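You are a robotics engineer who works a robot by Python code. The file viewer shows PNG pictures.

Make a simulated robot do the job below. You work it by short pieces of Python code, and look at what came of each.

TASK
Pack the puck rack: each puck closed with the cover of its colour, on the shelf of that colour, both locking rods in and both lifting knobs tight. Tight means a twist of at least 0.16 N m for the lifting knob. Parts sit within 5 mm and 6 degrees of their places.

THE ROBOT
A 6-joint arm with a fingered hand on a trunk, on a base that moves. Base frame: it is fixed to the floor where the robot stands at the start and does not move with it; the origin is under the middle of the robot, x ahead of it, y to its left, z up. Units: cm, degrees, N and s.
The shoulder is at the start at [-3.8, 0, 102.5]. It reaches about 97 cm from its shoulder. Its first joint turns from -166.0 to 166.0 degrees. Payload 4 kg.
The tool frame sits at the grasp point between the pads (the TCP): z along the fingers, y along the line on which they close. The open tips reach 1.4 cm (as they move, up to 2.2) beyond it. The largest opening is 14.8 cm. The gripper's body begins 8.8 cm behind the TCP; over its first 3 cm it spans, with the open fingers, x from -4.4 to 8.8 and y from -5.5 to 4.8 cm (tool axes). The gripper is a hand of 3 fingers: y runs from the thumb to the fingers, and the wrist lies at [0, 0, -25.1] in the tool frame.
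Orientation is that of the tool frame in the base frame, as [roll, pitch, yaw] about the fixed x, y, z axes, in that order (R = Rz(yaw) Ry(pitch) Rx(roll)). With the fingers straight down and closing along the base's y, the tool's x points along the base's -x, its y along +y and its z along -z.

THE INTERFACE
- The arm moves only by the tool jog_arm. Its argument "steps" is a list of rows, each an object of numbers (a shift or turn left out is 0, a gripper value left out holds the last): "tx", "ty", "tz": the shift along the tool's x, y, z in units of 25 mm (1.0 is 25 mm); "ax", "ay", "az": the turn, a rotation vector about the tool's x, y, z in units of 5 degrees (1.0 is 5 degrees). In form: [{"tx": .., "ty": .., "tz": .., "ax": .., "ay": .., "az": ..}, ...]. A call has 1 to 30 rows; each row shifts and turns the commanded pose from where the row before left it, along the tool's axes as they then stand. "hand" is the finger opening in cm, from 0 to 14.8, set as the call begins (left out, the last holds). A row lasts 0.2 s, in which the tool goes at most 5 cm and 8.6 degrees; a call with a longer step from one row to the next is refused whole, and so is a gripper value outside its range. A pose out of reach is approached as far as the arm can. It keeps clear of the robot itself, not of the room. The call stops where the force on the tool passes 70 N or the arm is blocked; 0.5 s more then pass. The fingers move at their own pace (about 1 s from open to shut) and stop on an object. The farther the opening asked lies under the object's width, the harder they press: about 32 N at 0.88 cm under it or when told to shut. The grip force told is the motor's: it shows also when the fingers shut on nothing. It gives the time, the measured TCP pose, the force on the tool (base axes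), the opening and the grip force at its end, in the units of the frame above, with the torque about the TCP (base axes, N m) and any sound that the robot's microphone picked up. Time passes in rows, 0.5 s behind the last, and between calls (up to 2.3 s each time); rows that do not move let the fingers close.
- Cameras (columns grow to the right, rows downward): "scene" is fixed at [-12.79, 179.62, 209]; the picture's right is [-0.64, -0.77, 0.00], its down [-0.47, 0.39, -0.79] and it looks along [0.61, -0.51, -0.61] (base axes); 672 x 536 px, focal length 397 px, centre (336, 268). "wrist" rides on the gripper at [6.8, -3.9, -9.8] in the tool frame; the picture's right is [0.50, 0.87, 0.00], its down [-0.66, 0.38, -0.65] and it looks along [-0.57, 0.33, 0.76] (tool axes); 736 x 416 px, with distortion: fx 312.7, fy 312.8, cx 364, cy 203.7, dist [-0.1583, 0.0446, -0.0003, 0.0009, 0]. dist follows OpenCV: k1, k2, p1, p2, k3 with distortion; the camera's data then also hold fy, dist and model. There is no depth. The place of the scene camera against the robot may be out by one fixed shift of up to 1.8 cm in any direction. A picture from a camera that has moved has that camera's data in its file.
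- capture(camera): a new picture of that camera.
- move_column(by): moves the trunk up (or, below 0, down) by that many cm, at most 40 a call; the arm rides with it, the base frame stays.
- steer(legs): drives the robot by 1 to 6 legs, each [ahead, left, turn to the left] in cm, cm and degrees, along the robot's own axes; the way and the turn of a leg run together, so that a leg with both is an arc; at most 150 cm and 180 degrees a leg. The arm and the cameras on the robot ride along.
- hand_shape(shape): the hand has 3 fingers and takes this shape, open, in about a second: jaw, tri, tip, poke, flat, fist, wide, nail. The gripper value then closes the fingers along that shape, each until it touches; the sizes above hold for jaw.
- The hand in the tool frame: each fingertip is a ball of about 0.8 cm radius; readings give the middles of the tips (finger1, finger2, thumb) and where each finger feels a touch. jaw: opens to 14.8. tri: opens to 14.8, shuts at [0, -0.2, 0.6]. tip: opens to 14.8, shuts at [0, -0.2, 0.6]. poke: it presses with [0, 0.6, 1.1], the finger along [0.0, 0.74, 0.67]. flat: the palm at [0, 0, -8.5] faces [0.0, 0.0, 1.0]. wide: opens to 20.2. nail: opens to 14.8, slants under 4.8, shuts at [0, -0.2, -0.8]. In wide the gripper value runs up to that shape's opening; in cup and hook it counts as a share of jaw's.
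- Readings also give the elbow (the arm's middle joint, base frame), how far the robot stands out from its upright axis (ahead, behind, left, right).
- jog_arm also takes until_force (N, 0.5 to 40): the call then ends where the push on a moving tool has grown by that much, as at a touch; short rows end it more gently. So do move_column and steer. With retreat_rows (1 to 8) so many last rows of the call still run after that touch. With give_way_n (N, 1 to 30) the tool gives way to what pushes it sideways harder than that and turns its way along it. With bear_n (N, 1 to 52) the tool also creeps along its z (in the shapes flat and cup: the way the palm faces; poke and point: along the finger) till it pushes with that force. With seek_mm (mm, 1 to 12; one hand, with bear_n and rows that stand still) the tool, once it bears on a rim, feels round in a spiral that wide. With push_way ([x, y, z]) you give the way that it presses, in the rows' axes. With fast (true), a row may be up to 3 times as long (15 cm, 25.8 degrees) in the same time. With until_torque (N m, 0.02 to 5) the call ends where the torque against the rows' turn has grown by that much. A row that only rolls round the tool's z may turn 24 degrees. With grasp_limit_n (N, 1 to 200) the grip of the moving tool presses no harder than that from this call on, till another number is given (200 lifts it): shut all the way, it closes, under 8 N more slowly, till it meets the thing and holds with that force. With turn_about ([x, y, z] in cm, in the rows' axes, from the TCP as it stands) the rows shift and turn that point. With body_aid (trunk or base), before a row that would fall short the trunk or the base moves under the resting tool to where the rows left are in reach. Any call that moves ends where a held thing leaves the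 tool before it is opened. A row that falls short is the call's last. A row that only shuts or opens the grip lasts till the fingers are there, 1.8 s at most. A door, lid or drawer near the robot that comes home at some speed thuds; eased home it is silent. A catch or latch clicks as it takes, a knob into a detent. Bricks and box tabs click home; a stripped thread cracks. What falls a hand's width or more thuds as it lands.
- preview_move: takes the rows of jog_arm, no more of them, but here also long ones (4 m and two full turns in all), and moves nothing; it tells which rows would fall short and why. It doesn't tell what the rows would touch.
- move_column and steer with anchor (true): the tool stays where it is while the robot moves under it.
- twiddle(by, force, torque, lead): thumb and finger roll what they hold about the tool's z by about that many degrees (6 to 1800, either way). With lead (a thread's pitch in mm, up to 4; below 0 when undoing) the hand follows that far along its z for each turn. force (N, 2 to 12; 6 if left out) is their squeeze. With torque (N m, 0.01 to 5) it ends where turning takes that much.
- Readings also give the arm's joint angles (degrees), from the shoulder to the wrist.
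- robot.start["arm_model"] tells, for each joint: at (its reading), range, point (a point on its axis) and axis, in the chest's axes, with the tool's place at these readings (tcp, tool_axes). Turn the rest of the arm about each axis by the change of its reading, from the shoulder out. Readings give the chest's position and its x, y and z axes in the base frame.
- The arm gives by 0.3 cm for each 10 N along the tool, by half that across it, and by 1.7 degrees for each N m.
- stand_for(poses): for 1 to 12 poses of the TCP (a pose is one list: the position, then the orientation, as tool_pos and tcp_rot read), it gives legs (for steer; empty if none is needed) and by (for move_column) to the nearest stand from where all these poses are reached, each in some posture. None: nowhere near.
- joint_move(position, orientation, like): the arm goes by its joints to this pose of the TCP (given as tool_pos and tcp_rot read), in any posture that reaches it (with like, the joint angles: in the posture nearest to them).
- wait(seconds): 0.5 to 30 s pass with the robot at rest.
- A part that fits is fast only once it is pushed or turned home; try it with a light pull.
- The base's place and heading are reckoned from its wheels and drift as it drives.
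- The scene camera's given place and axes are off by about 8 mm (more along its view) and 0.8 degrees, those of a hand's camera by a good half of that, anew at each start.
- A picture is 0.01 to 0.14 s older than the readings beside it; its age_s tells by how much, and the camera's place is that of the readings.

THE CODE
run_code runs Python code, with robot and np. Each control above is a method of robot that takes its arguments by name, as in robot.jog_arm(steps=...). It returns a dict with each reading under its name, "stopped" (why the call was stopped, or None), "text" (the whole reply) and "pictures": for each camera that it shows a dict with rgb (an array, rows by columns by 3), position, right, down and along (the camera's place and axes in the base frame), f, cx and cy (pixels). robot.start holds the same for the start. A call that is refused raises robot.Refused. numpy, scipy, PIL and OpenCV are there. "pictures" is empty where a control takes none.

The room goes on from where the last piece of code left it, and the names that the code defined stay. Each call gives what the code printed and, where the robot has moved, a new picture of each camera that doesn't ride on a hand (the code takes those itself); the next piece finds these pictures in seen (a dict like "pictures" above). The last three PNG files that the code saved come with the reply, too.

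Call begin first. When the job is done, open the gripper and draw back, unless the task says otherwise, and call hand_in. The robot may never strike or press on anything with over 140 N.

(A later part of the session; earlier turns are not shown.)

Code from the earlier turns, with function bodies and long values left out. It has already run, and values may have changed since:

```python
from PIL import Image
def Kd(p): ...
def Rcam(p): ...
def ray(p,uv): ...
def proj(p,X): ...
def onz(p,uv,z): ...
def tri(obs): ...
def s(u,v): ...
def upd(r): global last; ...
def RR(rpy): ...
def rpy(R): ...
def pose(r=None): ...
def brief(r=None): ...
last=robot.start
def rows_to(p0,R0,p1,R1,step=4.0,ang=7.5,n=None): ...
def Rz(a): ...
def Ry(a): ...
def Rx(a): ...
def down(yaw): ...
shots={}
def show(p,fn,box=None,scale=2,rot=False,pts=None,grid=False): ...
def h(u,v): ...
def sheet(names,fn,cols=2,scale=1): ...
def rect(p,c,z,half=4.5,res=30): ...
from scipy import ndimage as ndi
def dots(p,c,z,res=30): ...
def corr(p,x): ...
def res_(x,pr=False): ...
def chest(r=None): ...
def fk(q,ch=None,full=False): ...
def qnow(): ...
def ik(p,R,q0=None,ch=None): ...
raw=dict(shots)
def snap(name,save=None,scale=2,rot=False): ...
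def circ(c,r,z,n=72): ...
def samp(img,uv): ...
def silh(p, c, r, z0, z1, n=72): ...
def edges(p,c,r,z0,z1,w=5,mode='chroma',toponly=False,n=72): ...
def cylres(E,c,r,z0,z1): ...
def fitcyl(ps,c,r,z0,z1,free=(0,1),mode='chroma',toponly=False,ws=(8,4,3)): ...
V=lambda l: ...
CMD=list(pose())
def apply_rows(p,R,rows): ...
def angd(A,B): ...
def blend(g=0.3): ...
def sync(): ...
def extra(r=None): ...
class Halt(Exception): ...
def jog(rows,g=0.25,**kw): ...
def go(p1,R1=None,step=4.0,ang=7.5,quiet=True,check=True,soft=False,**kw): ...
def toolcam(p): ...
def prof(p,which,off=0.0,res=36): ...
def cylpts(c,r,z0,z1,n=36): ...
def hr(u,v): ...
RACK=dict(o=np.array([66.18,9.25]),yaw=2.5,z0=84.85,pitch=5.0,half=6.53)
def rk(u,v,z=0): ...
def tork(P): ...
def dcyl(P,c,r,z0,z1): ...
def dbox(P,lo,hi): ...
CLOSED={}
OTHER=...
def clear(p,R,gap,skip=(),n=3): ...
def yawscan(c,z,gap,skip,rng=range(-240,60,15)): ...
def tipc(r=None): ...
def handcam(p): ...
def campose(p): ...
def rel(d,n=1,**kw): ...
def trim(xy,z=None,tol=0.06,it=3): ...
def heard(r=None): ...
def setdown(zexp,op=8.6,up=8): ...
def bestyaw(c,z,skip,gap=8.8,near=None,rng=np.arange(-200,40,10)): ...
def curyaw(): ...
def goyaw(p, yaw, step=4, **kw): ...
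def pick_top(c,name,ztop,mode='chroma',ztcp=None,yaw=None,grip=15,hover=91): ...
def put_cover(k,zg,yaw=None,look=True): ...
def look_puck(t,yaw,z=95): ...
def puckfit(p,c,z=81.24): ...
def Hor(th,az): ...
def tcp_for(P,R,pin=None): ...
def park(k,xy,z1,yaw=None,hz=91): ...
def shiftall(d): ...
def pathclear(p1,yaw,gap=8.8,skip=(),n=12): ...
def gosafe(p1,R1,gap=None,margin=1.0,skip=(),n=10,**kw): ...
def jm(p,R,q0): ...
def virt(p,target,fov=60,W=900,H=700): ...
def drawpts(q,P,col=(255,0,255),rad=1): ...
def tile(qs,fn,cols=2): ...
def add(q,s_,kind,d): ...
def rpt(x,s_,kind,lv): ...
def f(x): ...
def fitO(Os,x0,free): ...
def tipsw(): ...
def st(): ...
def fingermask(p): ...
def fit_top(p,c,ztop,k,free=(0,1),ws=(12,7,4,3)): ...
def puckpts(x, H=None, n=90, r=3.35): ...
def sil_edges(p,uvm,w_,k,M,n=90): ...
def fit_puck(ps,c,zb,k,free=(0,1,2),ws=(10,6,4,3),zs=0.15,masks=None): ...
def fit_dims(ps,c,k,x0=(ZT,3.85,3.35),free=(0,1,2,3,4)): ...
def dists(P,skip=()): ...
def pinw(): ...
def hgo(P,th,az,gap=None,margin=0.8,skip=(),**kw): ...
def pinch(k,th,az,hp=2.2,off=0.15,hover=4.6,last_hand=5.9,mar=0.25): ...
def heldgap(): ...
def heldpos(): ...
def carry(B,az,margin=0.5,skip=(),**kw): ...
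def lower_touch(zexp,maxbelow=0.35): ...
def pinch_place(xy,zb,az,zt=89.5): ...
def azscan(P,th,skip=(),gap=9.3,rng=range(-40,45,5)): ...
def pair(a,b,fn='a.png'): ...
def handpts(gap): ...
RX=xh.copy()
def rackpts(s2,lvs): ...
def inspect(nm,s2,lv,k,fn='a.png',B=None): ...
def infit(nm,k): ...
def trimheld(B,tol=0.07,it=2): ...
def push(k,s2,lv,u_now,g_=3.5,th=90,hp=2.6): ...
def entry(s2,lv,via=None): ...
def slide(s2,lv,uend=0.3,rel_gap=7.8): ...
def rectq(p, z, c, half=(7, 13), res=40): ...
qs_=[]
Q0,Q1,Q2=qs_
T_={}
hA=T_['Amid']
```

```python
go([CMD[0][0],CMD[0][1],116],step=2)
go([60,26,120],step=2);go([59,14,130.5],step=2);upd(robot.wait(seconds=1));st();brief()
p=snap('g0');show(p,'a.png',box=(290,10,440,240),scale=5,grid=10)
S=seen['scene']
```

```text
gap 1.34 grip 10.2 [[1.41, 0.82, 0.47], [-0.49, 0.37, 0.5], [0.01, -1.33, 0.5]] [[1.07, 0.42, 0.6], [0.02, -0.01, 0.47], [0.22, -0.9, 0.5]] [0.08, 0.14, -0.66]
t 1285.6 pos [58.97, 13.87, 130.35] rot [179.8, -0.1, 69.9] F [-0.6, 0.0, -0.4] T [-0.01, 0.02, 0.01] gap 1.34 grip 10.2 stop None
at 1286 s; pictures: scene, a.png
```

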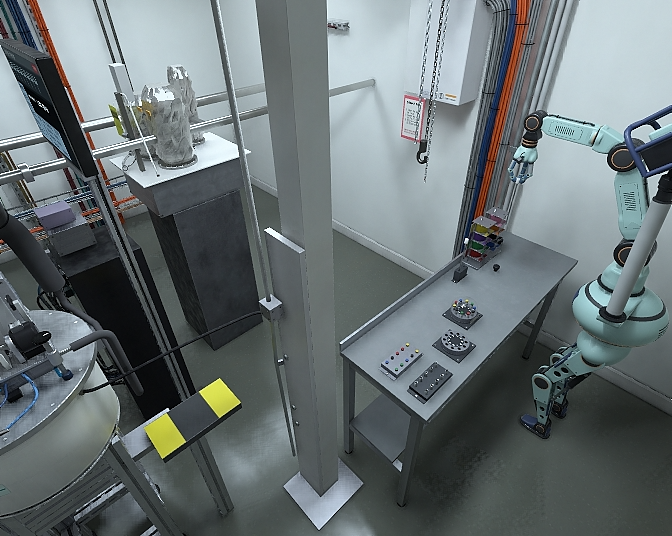

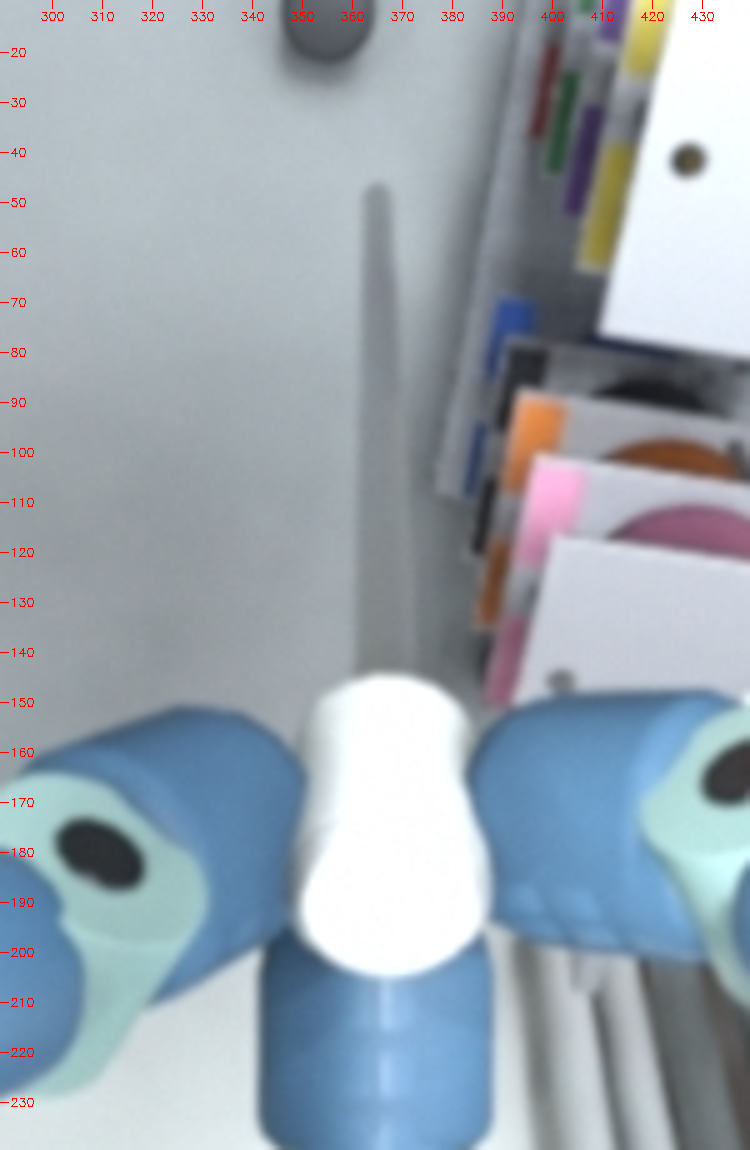

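```python
def tip_tool(pr,uv,L):
    q=toolcam(pr);v=ray(q,uv)[0];return q['position']+v*(L-q['position'][2])/v[2]
for L in(22,23,24): print(L,tip_tool(raw['g0'],(365,48.3),L))
TIP=tip_tool(raw['g0'],(365,48.3),23)
def tipw(): 
    t_,R_=pose();return t_+R_@TIP
def tip_to(P,R=None,**kw):
    R=CMD[1].copy() if R is None else R
    return go(np.array(P)-R@TIP,R,**kw)
s2=-1
tip_to(rk(-5,s2*6.49,107.3),step=2)
tip_to(rk(1.3,s2*6.49-1.2,107.0),step=1,until_force=2)
def probe(zmin,d=0.15,thr=0.9):
    r=upd(robot.wait(seconds=0.8));f0=r['mean force'][2]
    while tipw()[2]>zmin:
        t_=CMD[1].T@[0,0,-d]/2.5
        r=jog([dict(tx=float(t_[0]),ty=float(t_[1]),tz=float(t_[2])),{},{},{}],g=0)
        if r['mean force'][2]>f0+thr: print(' touch',tipw(),r['mean force'],r['tool_pos'],heard());return True
    print(' free at',tipw(),r['mean force']);return False
probe(103.5,d=0.2)
p=snap('g1');show(p,'a.png',box=(320,20,410,110),scale=10,grid=5)
```

```text
22 [ 0.64 -0.18 22.  ]
23 [ 0.44 -0.06 23.  ]
24 [ 0.24  0.07 24.  ]
 touch [ 67.42   1.68 105.47] [-0.05, 0.04, 2.21] [67.26, 1.18, 128.47] []
at 1299 s; pictures: scene, a.png
```

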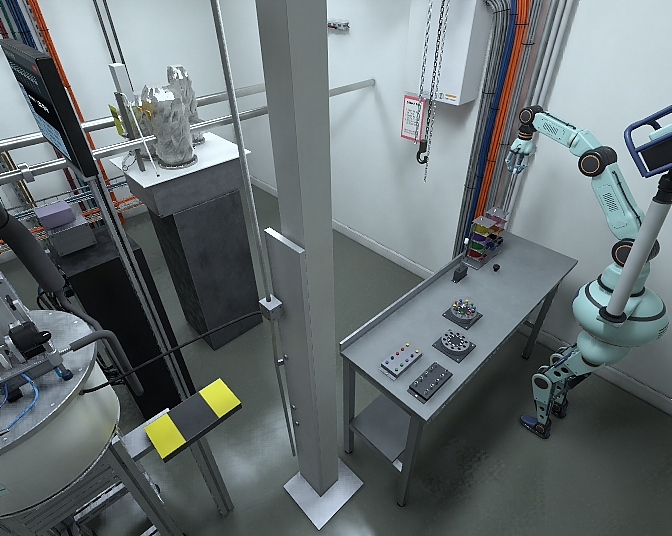

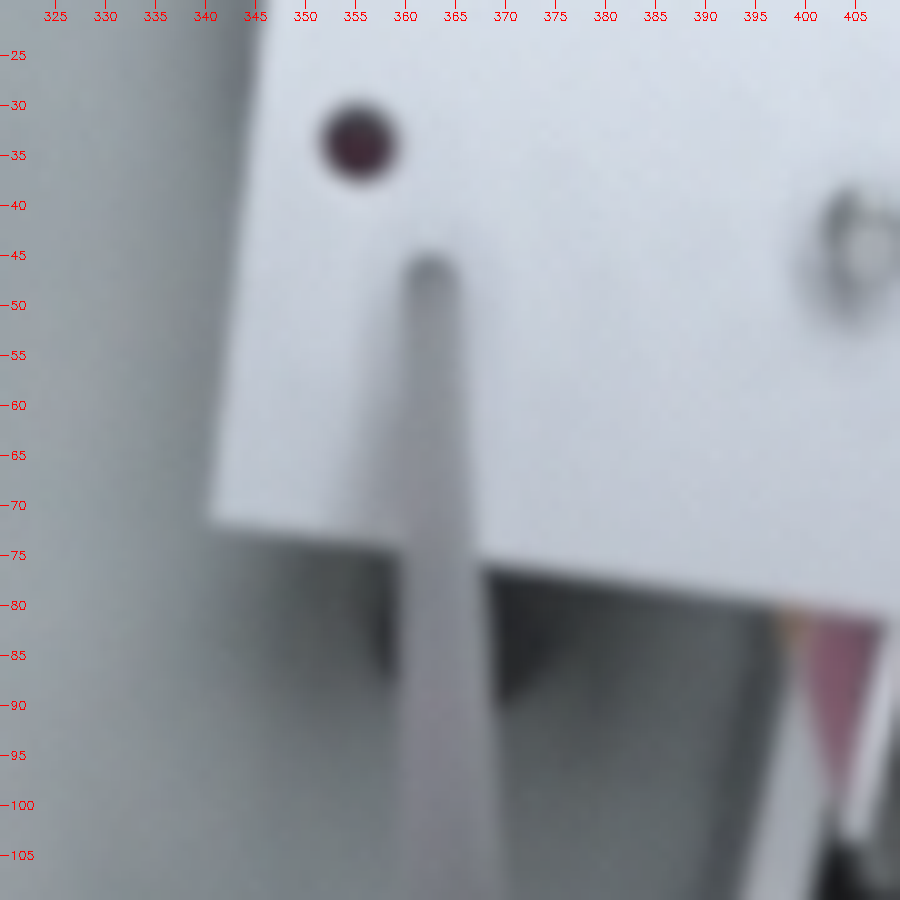

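```python
LROD=23.47
def find_tip(pr,u0=364,v0=47.5):
    g=pr['rgb'].astype(float).mean(2)
    us=np.arange(u0-9,u0+9.01,.1)
    def cen(v):
        pr_=np.mean([ndi.map_coordinates(g,[np.full_like(us,vv),us],order=1) for vv in(v-1,v,v+1)],0)
        d=ndi.gaussian_filter1d(pr_,6,order=1);a,b=us[d.argmin()],us[d.argmax()];return (a+b)/2,b-a
    (u1,w1),(u2,w2)=cen(v0+5),cen(v0+12)
    uc=u1+(u1-u2)*5/7*0.5
    vs=np.arange(v0-8,v0+5,.1);pr_=np.mean([ndi.map_coordinates(g,[vs,np.full_like(vs,uu)],order=1) for uu in(uc-.7,uc,uc+.7)],0)
    ve=vs[ndi.gaussian_filter1d(pr_,6,order=1).argmin()]
    return np.array([uc,ve+2.4]),round(w1,1)
def find_hole(p,c,z=105.05):
    im,g=rect(p,c,z,half=1.0,res=50);f=im.astype(float).mean(2);X,Y=np.meshgrid(g,g)
    bg=np.median(f);m=ndi.binary_fill_holes(f<bg-0.4*(bg-f.min()));lb,n=ndi.label(m);i=lb[50,50] or 1
    m=lb==i;return np.array([c[0]+X[m].mean(),c[1]+Y[m].mean()]),round(2*np.sqrt(m.sum()/np.pi)/50,2)
H=rk(0,s2*6.49)[:2]
print(find_tip(raw['g1']),find_hole(shots['g1'],H),H)
rel([0,0,0.45],g=0);upd(robot.wait(seconds=1))
p=snap('g2');uv,w_=find_tip(raw['g2']);TIP=tip_tool(raw['g2'],uv,LROD);hh,dd=find_hole(p,H)
tw=onz(p,uv,tipw()[2]);HEAD=np.array([.69,-.36,.55]);t_,R_=pose()
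print(uv,w_,'TIP',TIP,'tip',tw,tipw(),'hole',hh,dd,'head-tip',(R_@(HEAD-TIP)))
show(p,'a.png',box=(320,20,410,110),scale=10,grid=5,pts=[uv,proj(p,np.r_[hh,105.05])[0]])
```

```text
(array([363.2,  47.4]), np.float64(6.2)) (array([66.2 ,  2.68]), np.float64(0.74)) [66.11  2.81]
[365.7  45.9] 6.7 TIP [ 0.59 -0.06 23.47] tip [ 67.5    1.54 105.18] [ 67.63   1.85 105.18] hole [66.19  2.63] 0.72 head-tip [-0.35  0.15 22.92]
at 1300 s; pictures: scene, a.png
```

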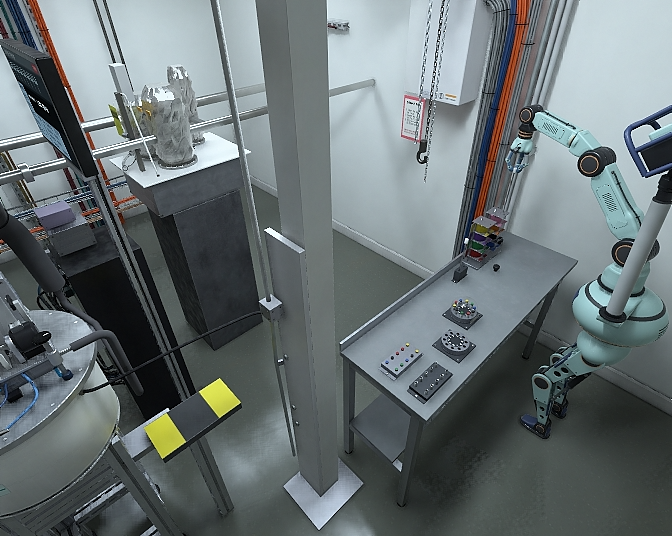

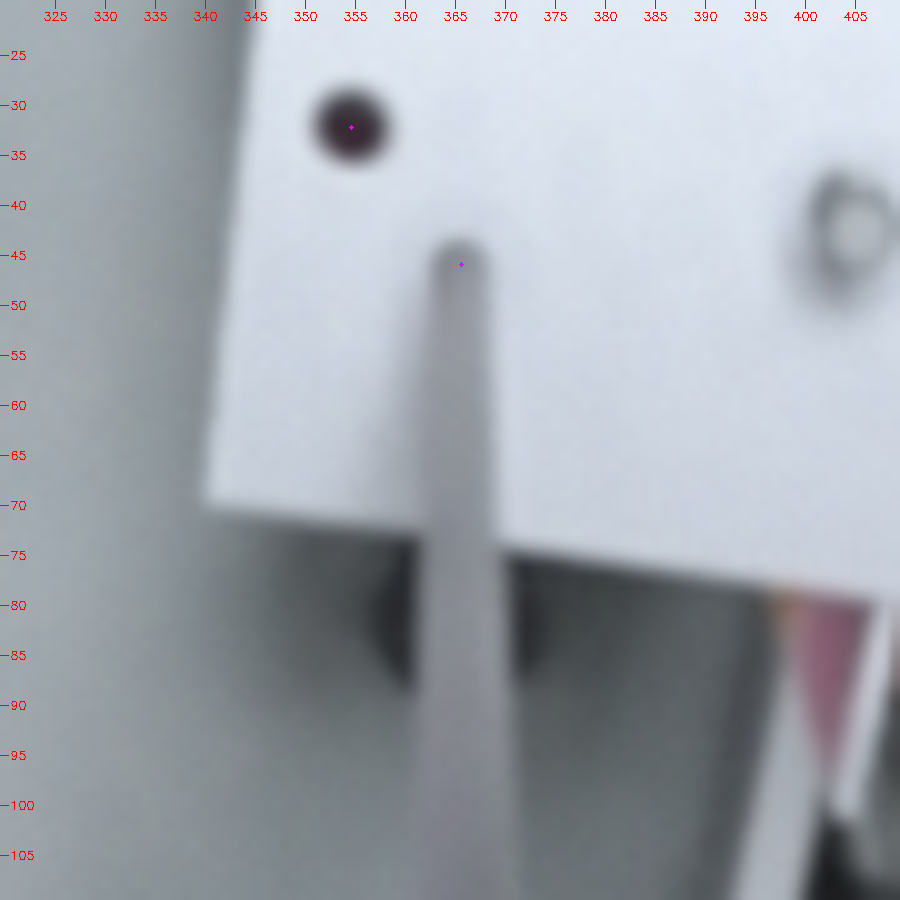

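```python
def tipcam(nm):
    t_,R_=campose(raw[nm]);return t_+R_@TIP,t_+R_@HEAD
tw,hw=tipcam('g2');print(tw,hw-tw)
rel(np.r_[hh-tw[:2],0.1],n=3,g=0);upd(robot.wait(seconds=1))
p=snap('g3');tw,hw=tipcam('g3');print(tw,hw-tw,tipw(),hh)
show(p,'a.png',box=(340,25,390,85),scale=16,grid=5,pts=[proj(p,np.r_[hh,105.05])[0],proj(p,np.r_[tw[:2],105.05])[0]])
```

```text
[ 67.49   1.58 105.37] [-0.26  0.22 22.92]
[ 66.09   2.81 105.56] [-0.28  0.21 22.92] [ 66.23   2.78 105.39] [66.19  2.63]
at 1302 s; pictures: scene, a.png
```

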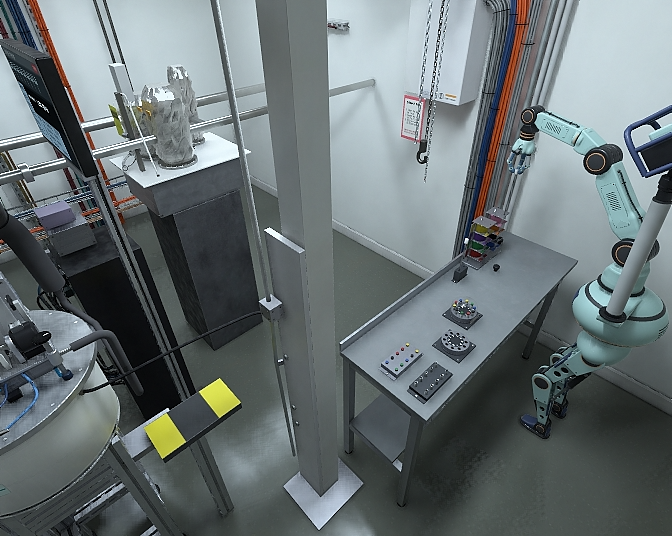

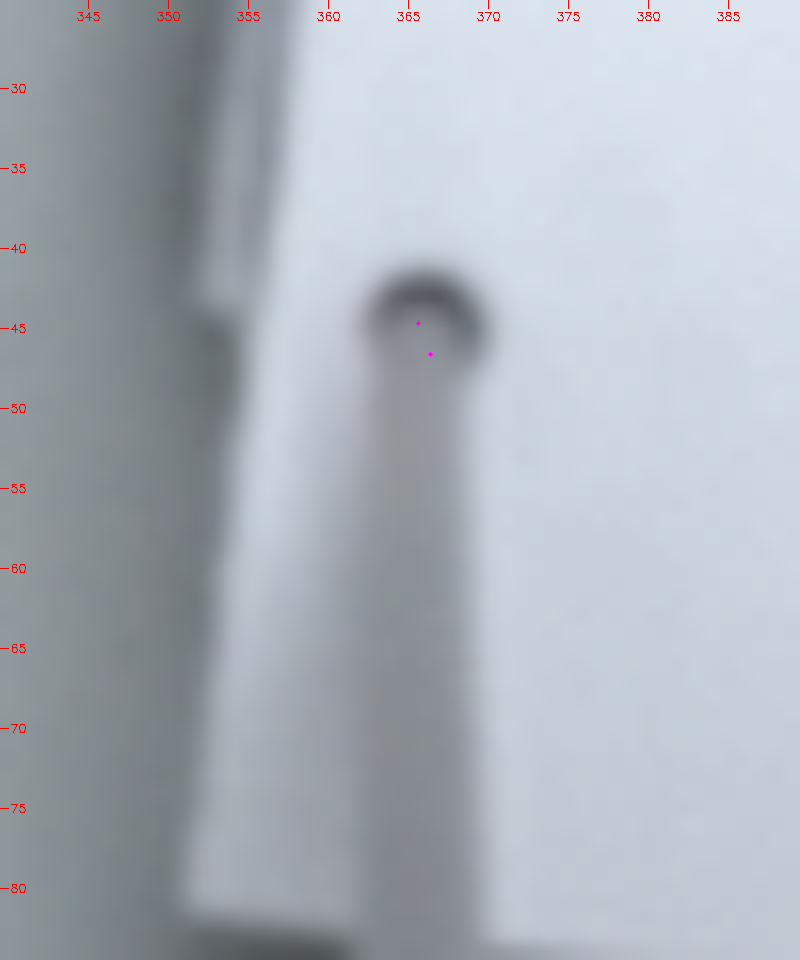

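```python
hit=probe(103.9,d=0.25,thr=1.2)
if not hit:
    rel([0.2,-0.16,-0.5],n=2,g=0);r=upd(robot.wait(seconds=0.6));print(tipw(),r['mean force'])
    for ztar in (100.7,):
        r=rel([0,0,ztar-tipw()[2]],n=6,until_force=2.5,g=0);print(tipw(),r['wrist_force'],r['stopped'])
    hit=probe(99.0,d=0.25,thr=1.2)
p=snap('g3');show(p,'a.png',box=(310,20,430,200),scale=6,grid=10)
```

```text
free at [ 66.23   2.82 103.86] [0.24, -0.02, -0.28]
[ 66.41   2.9  103.27] [0.62, 0.0, -0.32]
[ 66.29   2.85 100.92] [-0.8, 0.2, -0.9] None
 free at [66.48  2.71 98.89] [-0.13, -0.17, -0.51]
at 1320 s; pictures: scene, a.png
```

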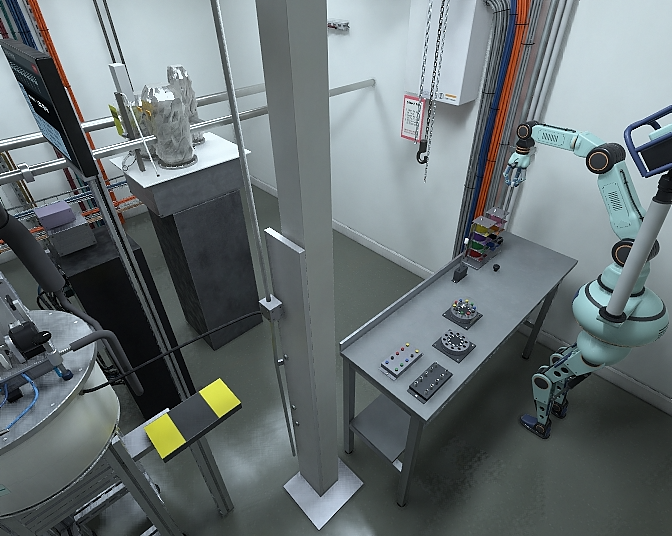

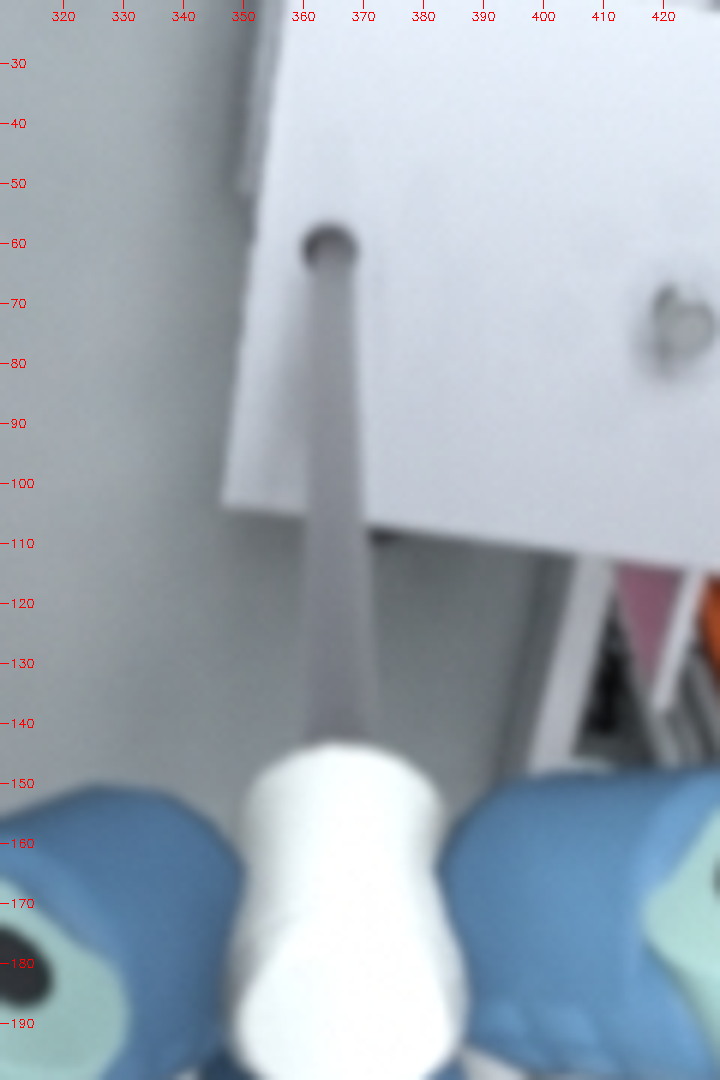

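```python
def headw():
    t_,R_=pose();return t_+R_@HEAD
def feed(Hxy,levels):
    for zl in levels:
        d=np.clip((np.array(Hxy)-headw()[:2])*0.6,-.15,.15)
        r=rel(np.r_[d,zl+0.6-tipw()[2]],n=6,until_force=2.5,g=0);print(zl,headw(),r['wrist_force'],r['stopped'])
        if r['stopped']: raise Halt('resistance')
        if probe(zl-0.7,d=0.3,thr=1.3): raise Halt('tip on a shelf')
feed((66.17,2.7),(95.05,90.05,85.05))
print(pose()[0])
hit=probe(82.7,d=0.15,thr=1.0);st()
p=snap('g3');show(p,'a.png',box=(280,100,460,260),scale=5)
```

```text
95.05 [ 66.19   2.8  118.62] [-0.2, -0.1, 0.0] None
 free at [66.39  2.55 94.08] [0.19, 0.15, -0.49]
90.05 [ 66.09   2.65 113.75] [-0.1, 0.0, -0.5] None
 free at [66.55  2.59 89.12] [-0.19, 0.34, -0.74]
85.05 [ 66.15   2.8  108.73] [-0.2, 0.5, -0.3] None
 free at [66.41  2.57 84.06] [-0.26, 0.28, -0.62]
[ 66.16   1.95 107.53]
 touch [66.58  2.53 83.21] [0.18, 0.31, 1.04] [66.33, 1.91, 106.68] []
gap 1.49 grip 10.4 [[1.35, 0.79, 0.41], [-0.45, 0.35, 0.53], [0.01, -1.43, 0.32]] [[1.01, 0.38, 0.43], [0.1, -0.04, 0.53], [0.32, -0.95, 0.36]] [0.18, 0.31, 1.04]
at 1348 s; pictures: scene, a.png
```

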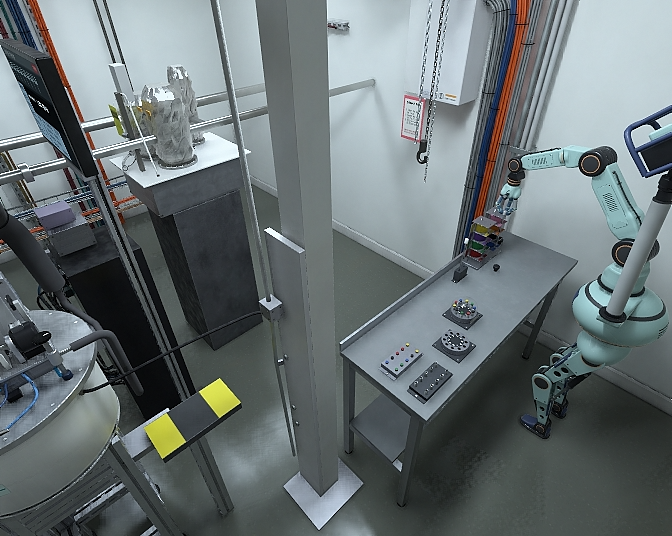

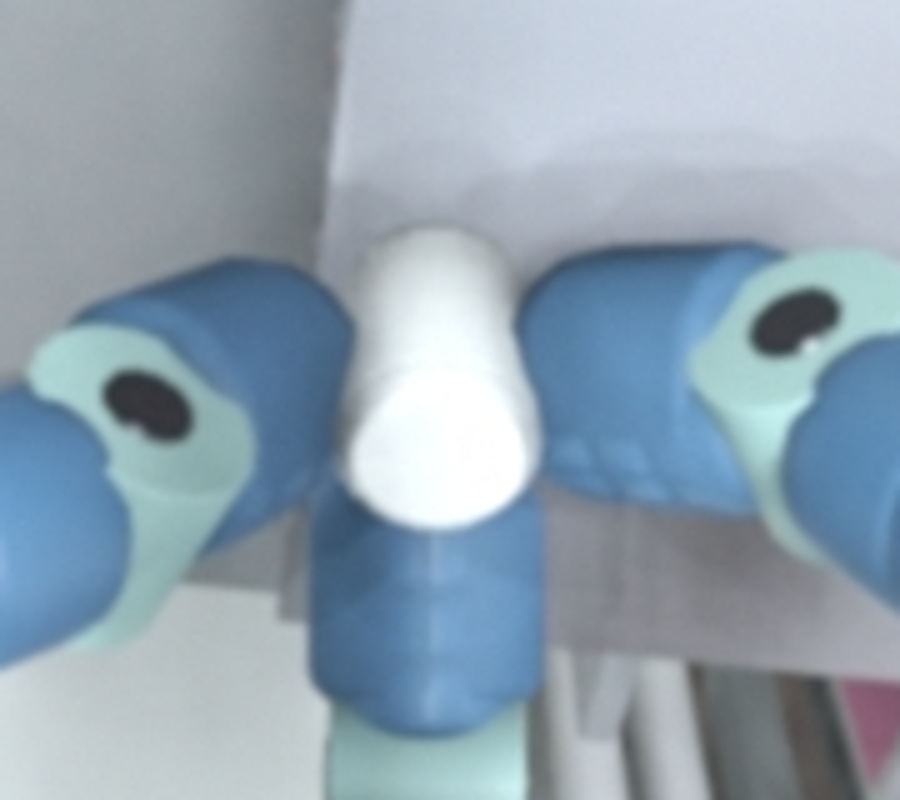

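```python
for i in range(3):
    t_=CMD[1].T@[0,0,-0.1]/2.5
    r=jog([dict(tx=float(t_[0]),ty=float(t_[1]),tz=float(t_[2])),{},{},{}],g=0);print(r['tool_pos'],r['mean force'],heard())
    if r['mean force'][2]>5: break
rel([0,0,0.3],g=0)
jog([{}]*5,hand=2.4,g=0);jog([{}]*4,hand=3.6,g=0);st();print(heard())
rel([0,0,4],n=4,until_force=3);jog([{}]*5,hand=9)
OTHER['rodR']=(tuple(rk(0,-6.49)[:2]),0.85,107.4);del OTHER['rods']
go([60,6,112],step=2)
p=snap('g3');q=virt(p,rk(0,-6.49,100),fov=50,W=800,H=900);tile([q],'a.png',1)
```

```text
[66.32, 1.9, 106.66] [0.52, -0.24, 2.69] []
[66.2, 1.95, 106.73] [0.53, -0.23, 4.63] []
[66.19, 1.95, 106.71] [0.5, -0.06, 6.85] []
gap 3.55 grip 0.0 [[2.17, 1.29, 0.61], [-2.2, 1.29, 0.56], [-0.05, -2.56, 0.57]] None [-0.04, -0.13, 0.0]
[]
at 1360 s; pictures: scene, a.png
```

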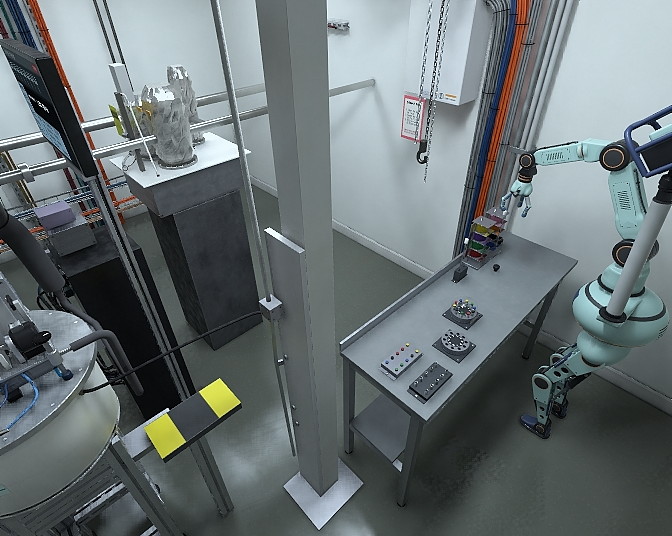

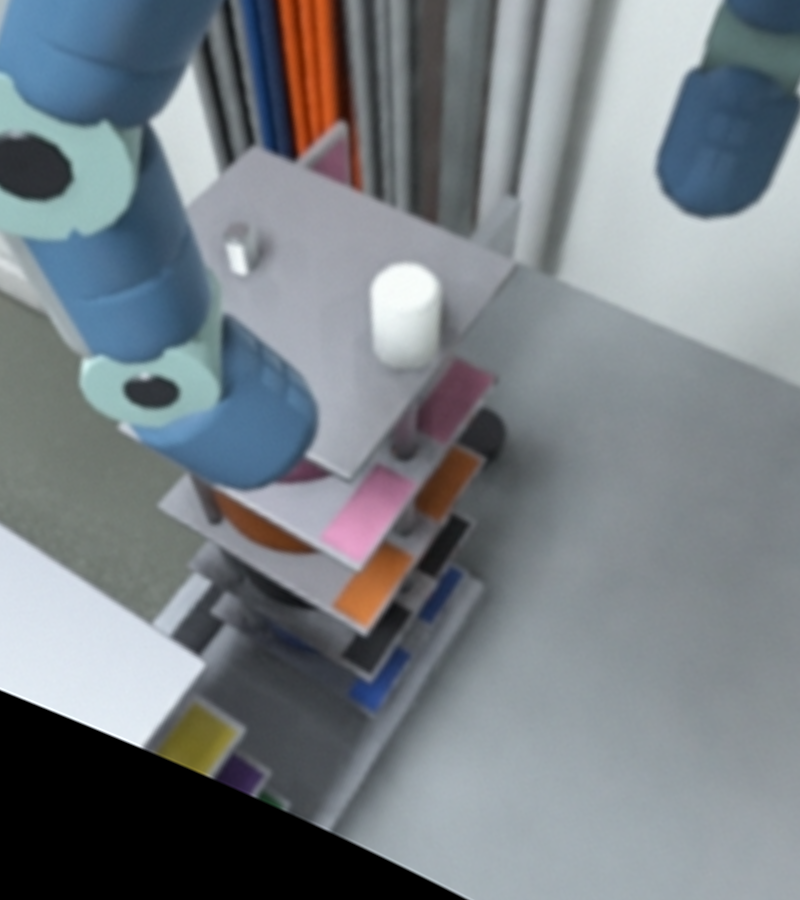

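```python
import inspect
print(pose() if callable(pose) else pose)
print(OTHER)
```

```text
(array([ 59.98,   6.13, 112.08]), array([[ 0.34,  0.94,  0.01],
       [ 0.94, -0.34, -0.  ],
       [ 0.  ,  0.01, -1.  ]]))
{'knob1': ((58.0, 14.0), 1.45, 83.0), 'knob2': ((np.float64(69.57), np.float64(-9.57)), 1.45, 83.0), 'carA': ((np.float64(49.57), np.float64(54.43000000000001)), 5.8, 89), 'carB': ((np.float64(41.47), np.float64(72.23)), 6, 84), 'carAp': ((np.float64(49.57), np.float64(54.43000000000001)), 9.3, 80.8), 'carBp': ((np.float64(41.47), np.float64(72.23)), 9.3, 80.8), 'rods2': ((66.4, 34.7), 1.0, 104.7), 'holder': ((66.6, 30.6), 2.6, 86.2), 'holder2': ((66.4, 35), 2.6, 86.2), 'trayA': ((np.float64(52.07), np.float64(89.83)), 6, 84), 'trayB': ((np.float64(36.07), np.float64(89.83)), 6, 84), 'rodR': ((np.float64(66.11353815323008), np.float64(2.8067869510822465)), 0.85, 107.4)}
at 1360 s; pictures: none, as the robot has not moved
```

```python
go((60,26,116),down(-110),hand=6)
r=go((66.4,34.6,112),down(-110))
p=snap('rB0')
show(p,'a.png',scale=2,pts=proj(p,np.array([[66.3,34.52,104.5],[66.3,34.52,102.2],[66.64,34.88,86]])))
brief()
```

```text
t 1362.3 pos [66.41, 34.57, 112.02] rot [179.9, 0.1, 70.0] F [0.6, 0.2, -0.4] T [0.0, 0.04, 0.0] gap 5.82 grip 0.1 stop None
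at 1362 s; pictures: scene, a.png
```

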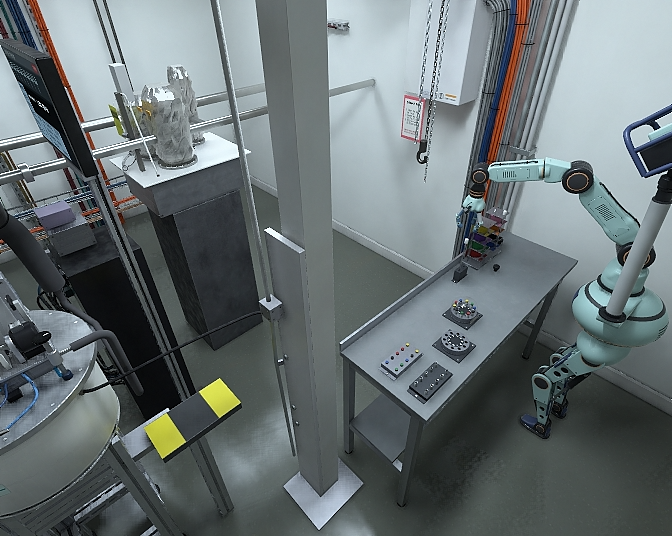

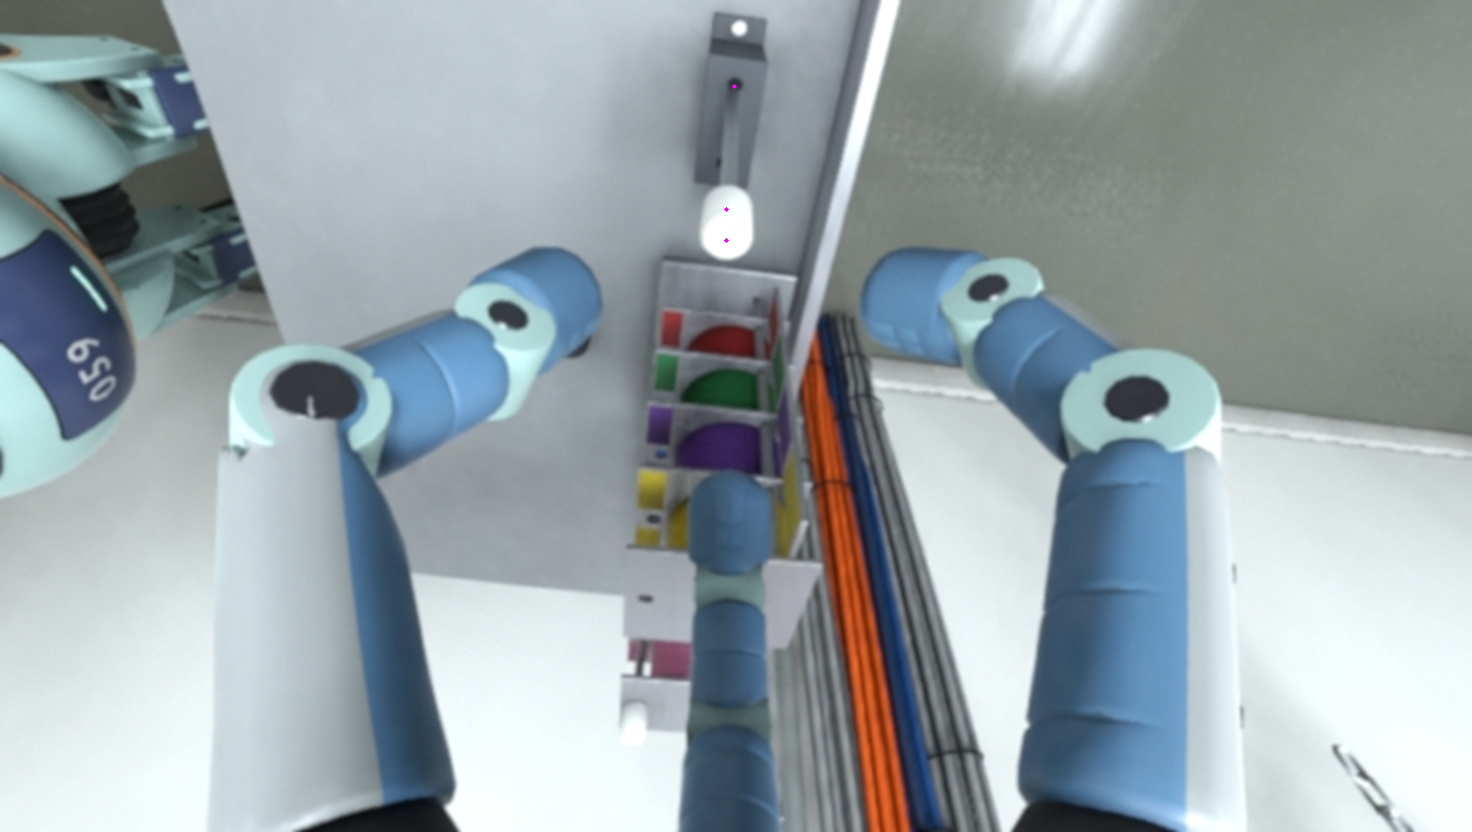

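```python
jog([{}],hand=4.2)
go((66.45,34.65,107.5),down(-110))
r=go((66.45,34.65,104.0),down(-110),step=1.0,until_force=3)
trim((66.45,34.65),104.0)
brief();print(tipc(),tipsw())
p=snap('rB1')
show(p,'a.png',scale=2,pts=proj(p,np.array([[66.3,34.52,104.5],[66.3,34.52,102.2],[66.64,34.88,86]])))
```

```text
t 1367.1 pos [66.42, 34.63, 104.0] rot [-179.6, 0.1, 70.3] F [0.5, 0.0, -0.7] T [-0.02, 0.01, -0.02] gap 4.11 grip 0.1 stop None
(array([ 0.1 , -0.01]), np.float64(2.9227478870913552)) [[ 68.72  36.56 103.42]
 [ 66.95  31.85 103.46]
 [ 63.66  35.64 103.39]]
at 1367 s; pictures: scene, a.png
```

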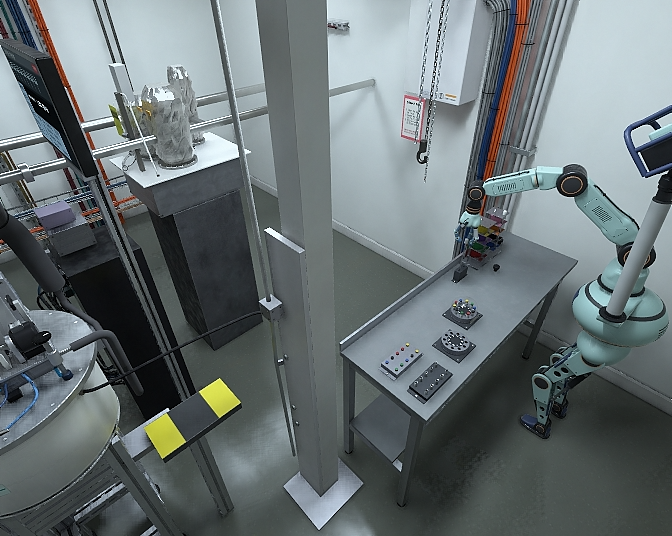

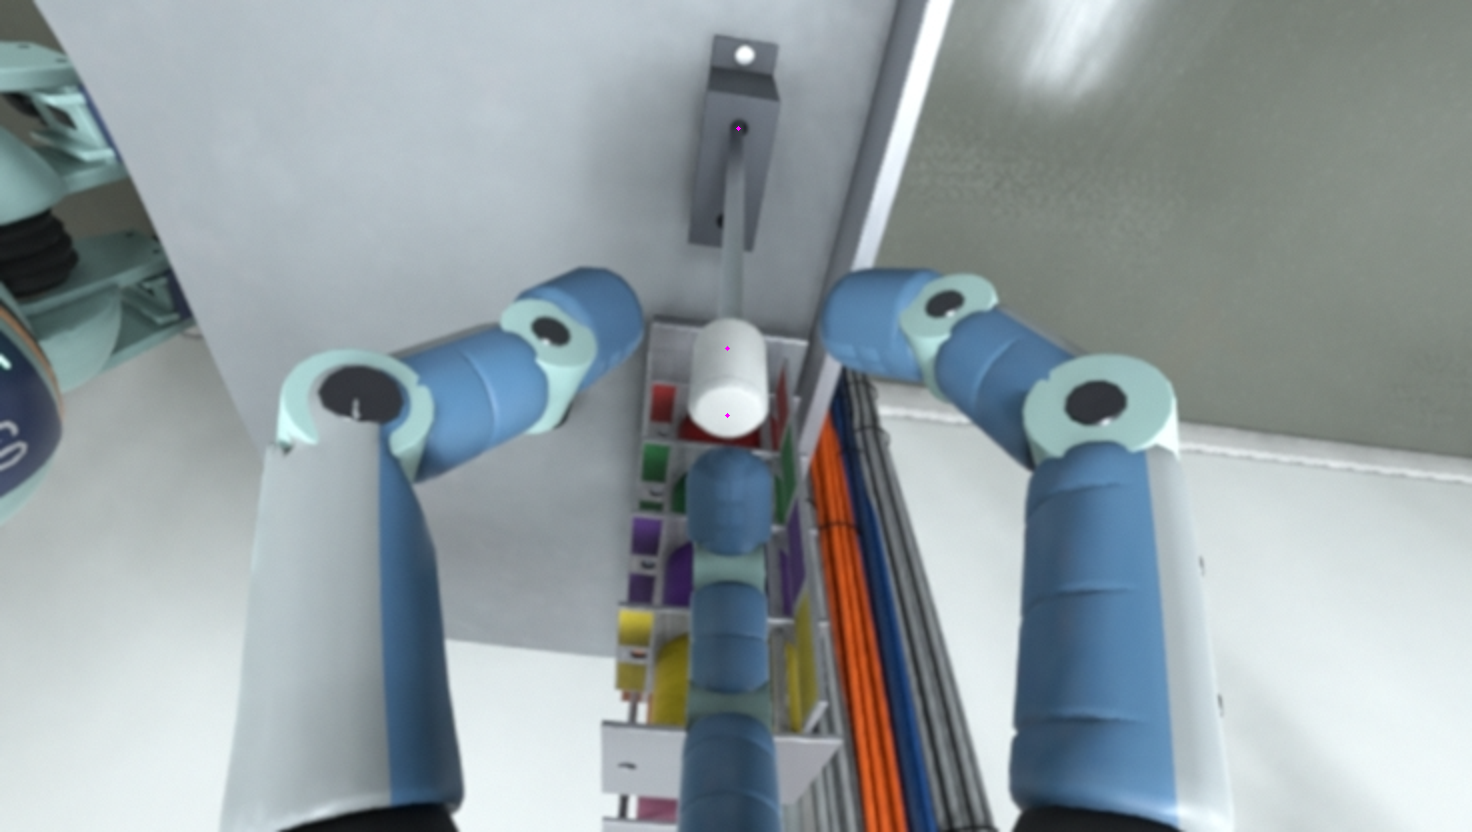

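```python
trim((66.55,34.72),104.0)
for h in (2.8,2.2,1.7,1.3,0):
    r=jog([{},{},{}],hand=h,grasp_limit_n=14,g=0)
    print(h,r['finger_gap'],r.get('grip_force'),r['fingertips'],r.get('touch'),r['mean force'])
brief()
p=snap('rB2');show(p,'a.png',scale=2)
```

```text
2.8 2.81 0.1 [[1.91, 1.06, 0.53], [-1.87, 1.14, 0.62], [0.04, -2.12, 0.58]] None [-0.02, -0.2, -0.02]
2.2 2.17 0.0 [[1.68, 1.04, 0.57], [-1.69, 1.08, 0.6], [-0.05, -1.9, 0.62]] None [0.11, 0.1, -0.17]
1.7 1.87 6.9 [[1.22, 0.69, 0.42], [-1.09, 0.67, 0.43], [-0.02, -1.39, 0.5]] [[0.77, 0.4, 0.35], [-0.68, 0.26, 0.37], [0.0, -0.79, 0.37]] [-0.12, 0.01, 0.05]
1.3 1.83 14.5 [[1.11, 0.6, 0.42], [-1.09, 0.67, 0.43], [0.03, -1.25, 0.39]] [[0.75, 0.41, 0.42], [-0.59, 0.29, 0.41], [0.05, -0.79, 0.37]] [-0.06, -0.02, 0.17]
0 1.83 13.9 [[1.11, 0.6, 0.42], [-1.09, 0.67, 0.43], [0.03, -1.25, 0.39]] [[0.65, 0.39, 0.46], [-0.6, 0.31, 0.42], [-0.06, -0.82, 0.4]] [-0.28, 0.24, 0.19]
t 1374.0 pos [66.61, 34.68, 103.99] rot [-179.6, 0.1, 70.3] F [-0.5, 0.2, 0.1] T [-0.03, 0.0, 0.02] gap 1.83 grip 13.9 stop None
at 1374 s; pictures: scene, a.png
```

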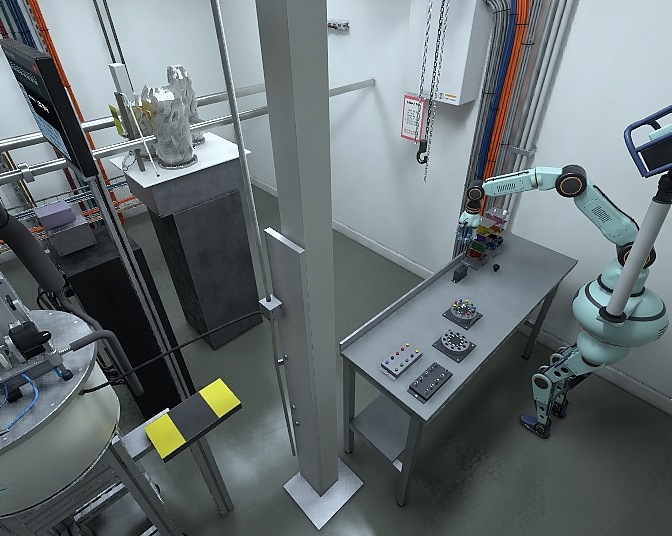

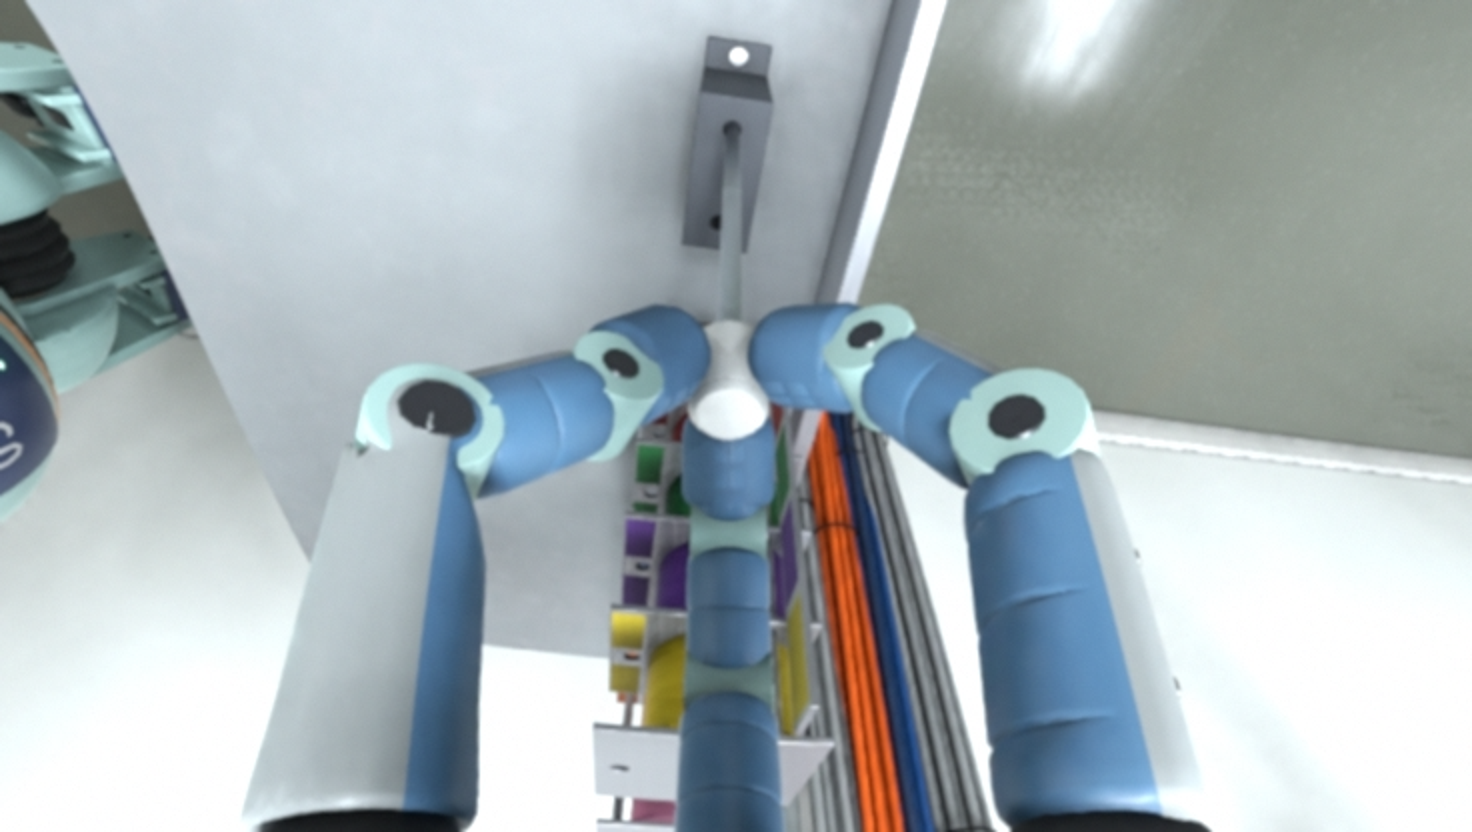

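```python
T=np.array(last['touch'])[:,:2];A=np.c_[2*T,np.ones(3)];s_=np.linalg.solve(A,(T**2).sum(1));print(s_[:2])
HEAD=np.array([0.03,-0.02,0.55])
for i in range(5):
    r=rel([0,0,2.4],n=3,until_force=5,g=0)
    print(r['tool_pos'],r['wrist_force'],r['finger_gap'],r['stopped'])
    if r['stopped']: break
p=snap('rB3');show(p,'a.png',scale=2)
show(p,'b.png',box=(324,20,404,120),scale=8,grid=10)
```

```text
[ 0.05 -0.07]
[66.64, 34.6, 106.58] [0.1, -0.4, -0.7] 1.83 None
[66.69, 34.74, 108.76] [0.1, -0.5, -1.2] 1.83 None
[66.75, 34.64, 111.28] [0.9, -0.6, -0.3] 1.83 None
[66.74, 34.52, 113.51] [0.7, 0.3, 0.1] 1.83 None
[66.55, 34.62, 115.96] [0.9, 0.2, -0.1] 1.83 None
at 1381 s; pictures: scene, a.png, b.png
```

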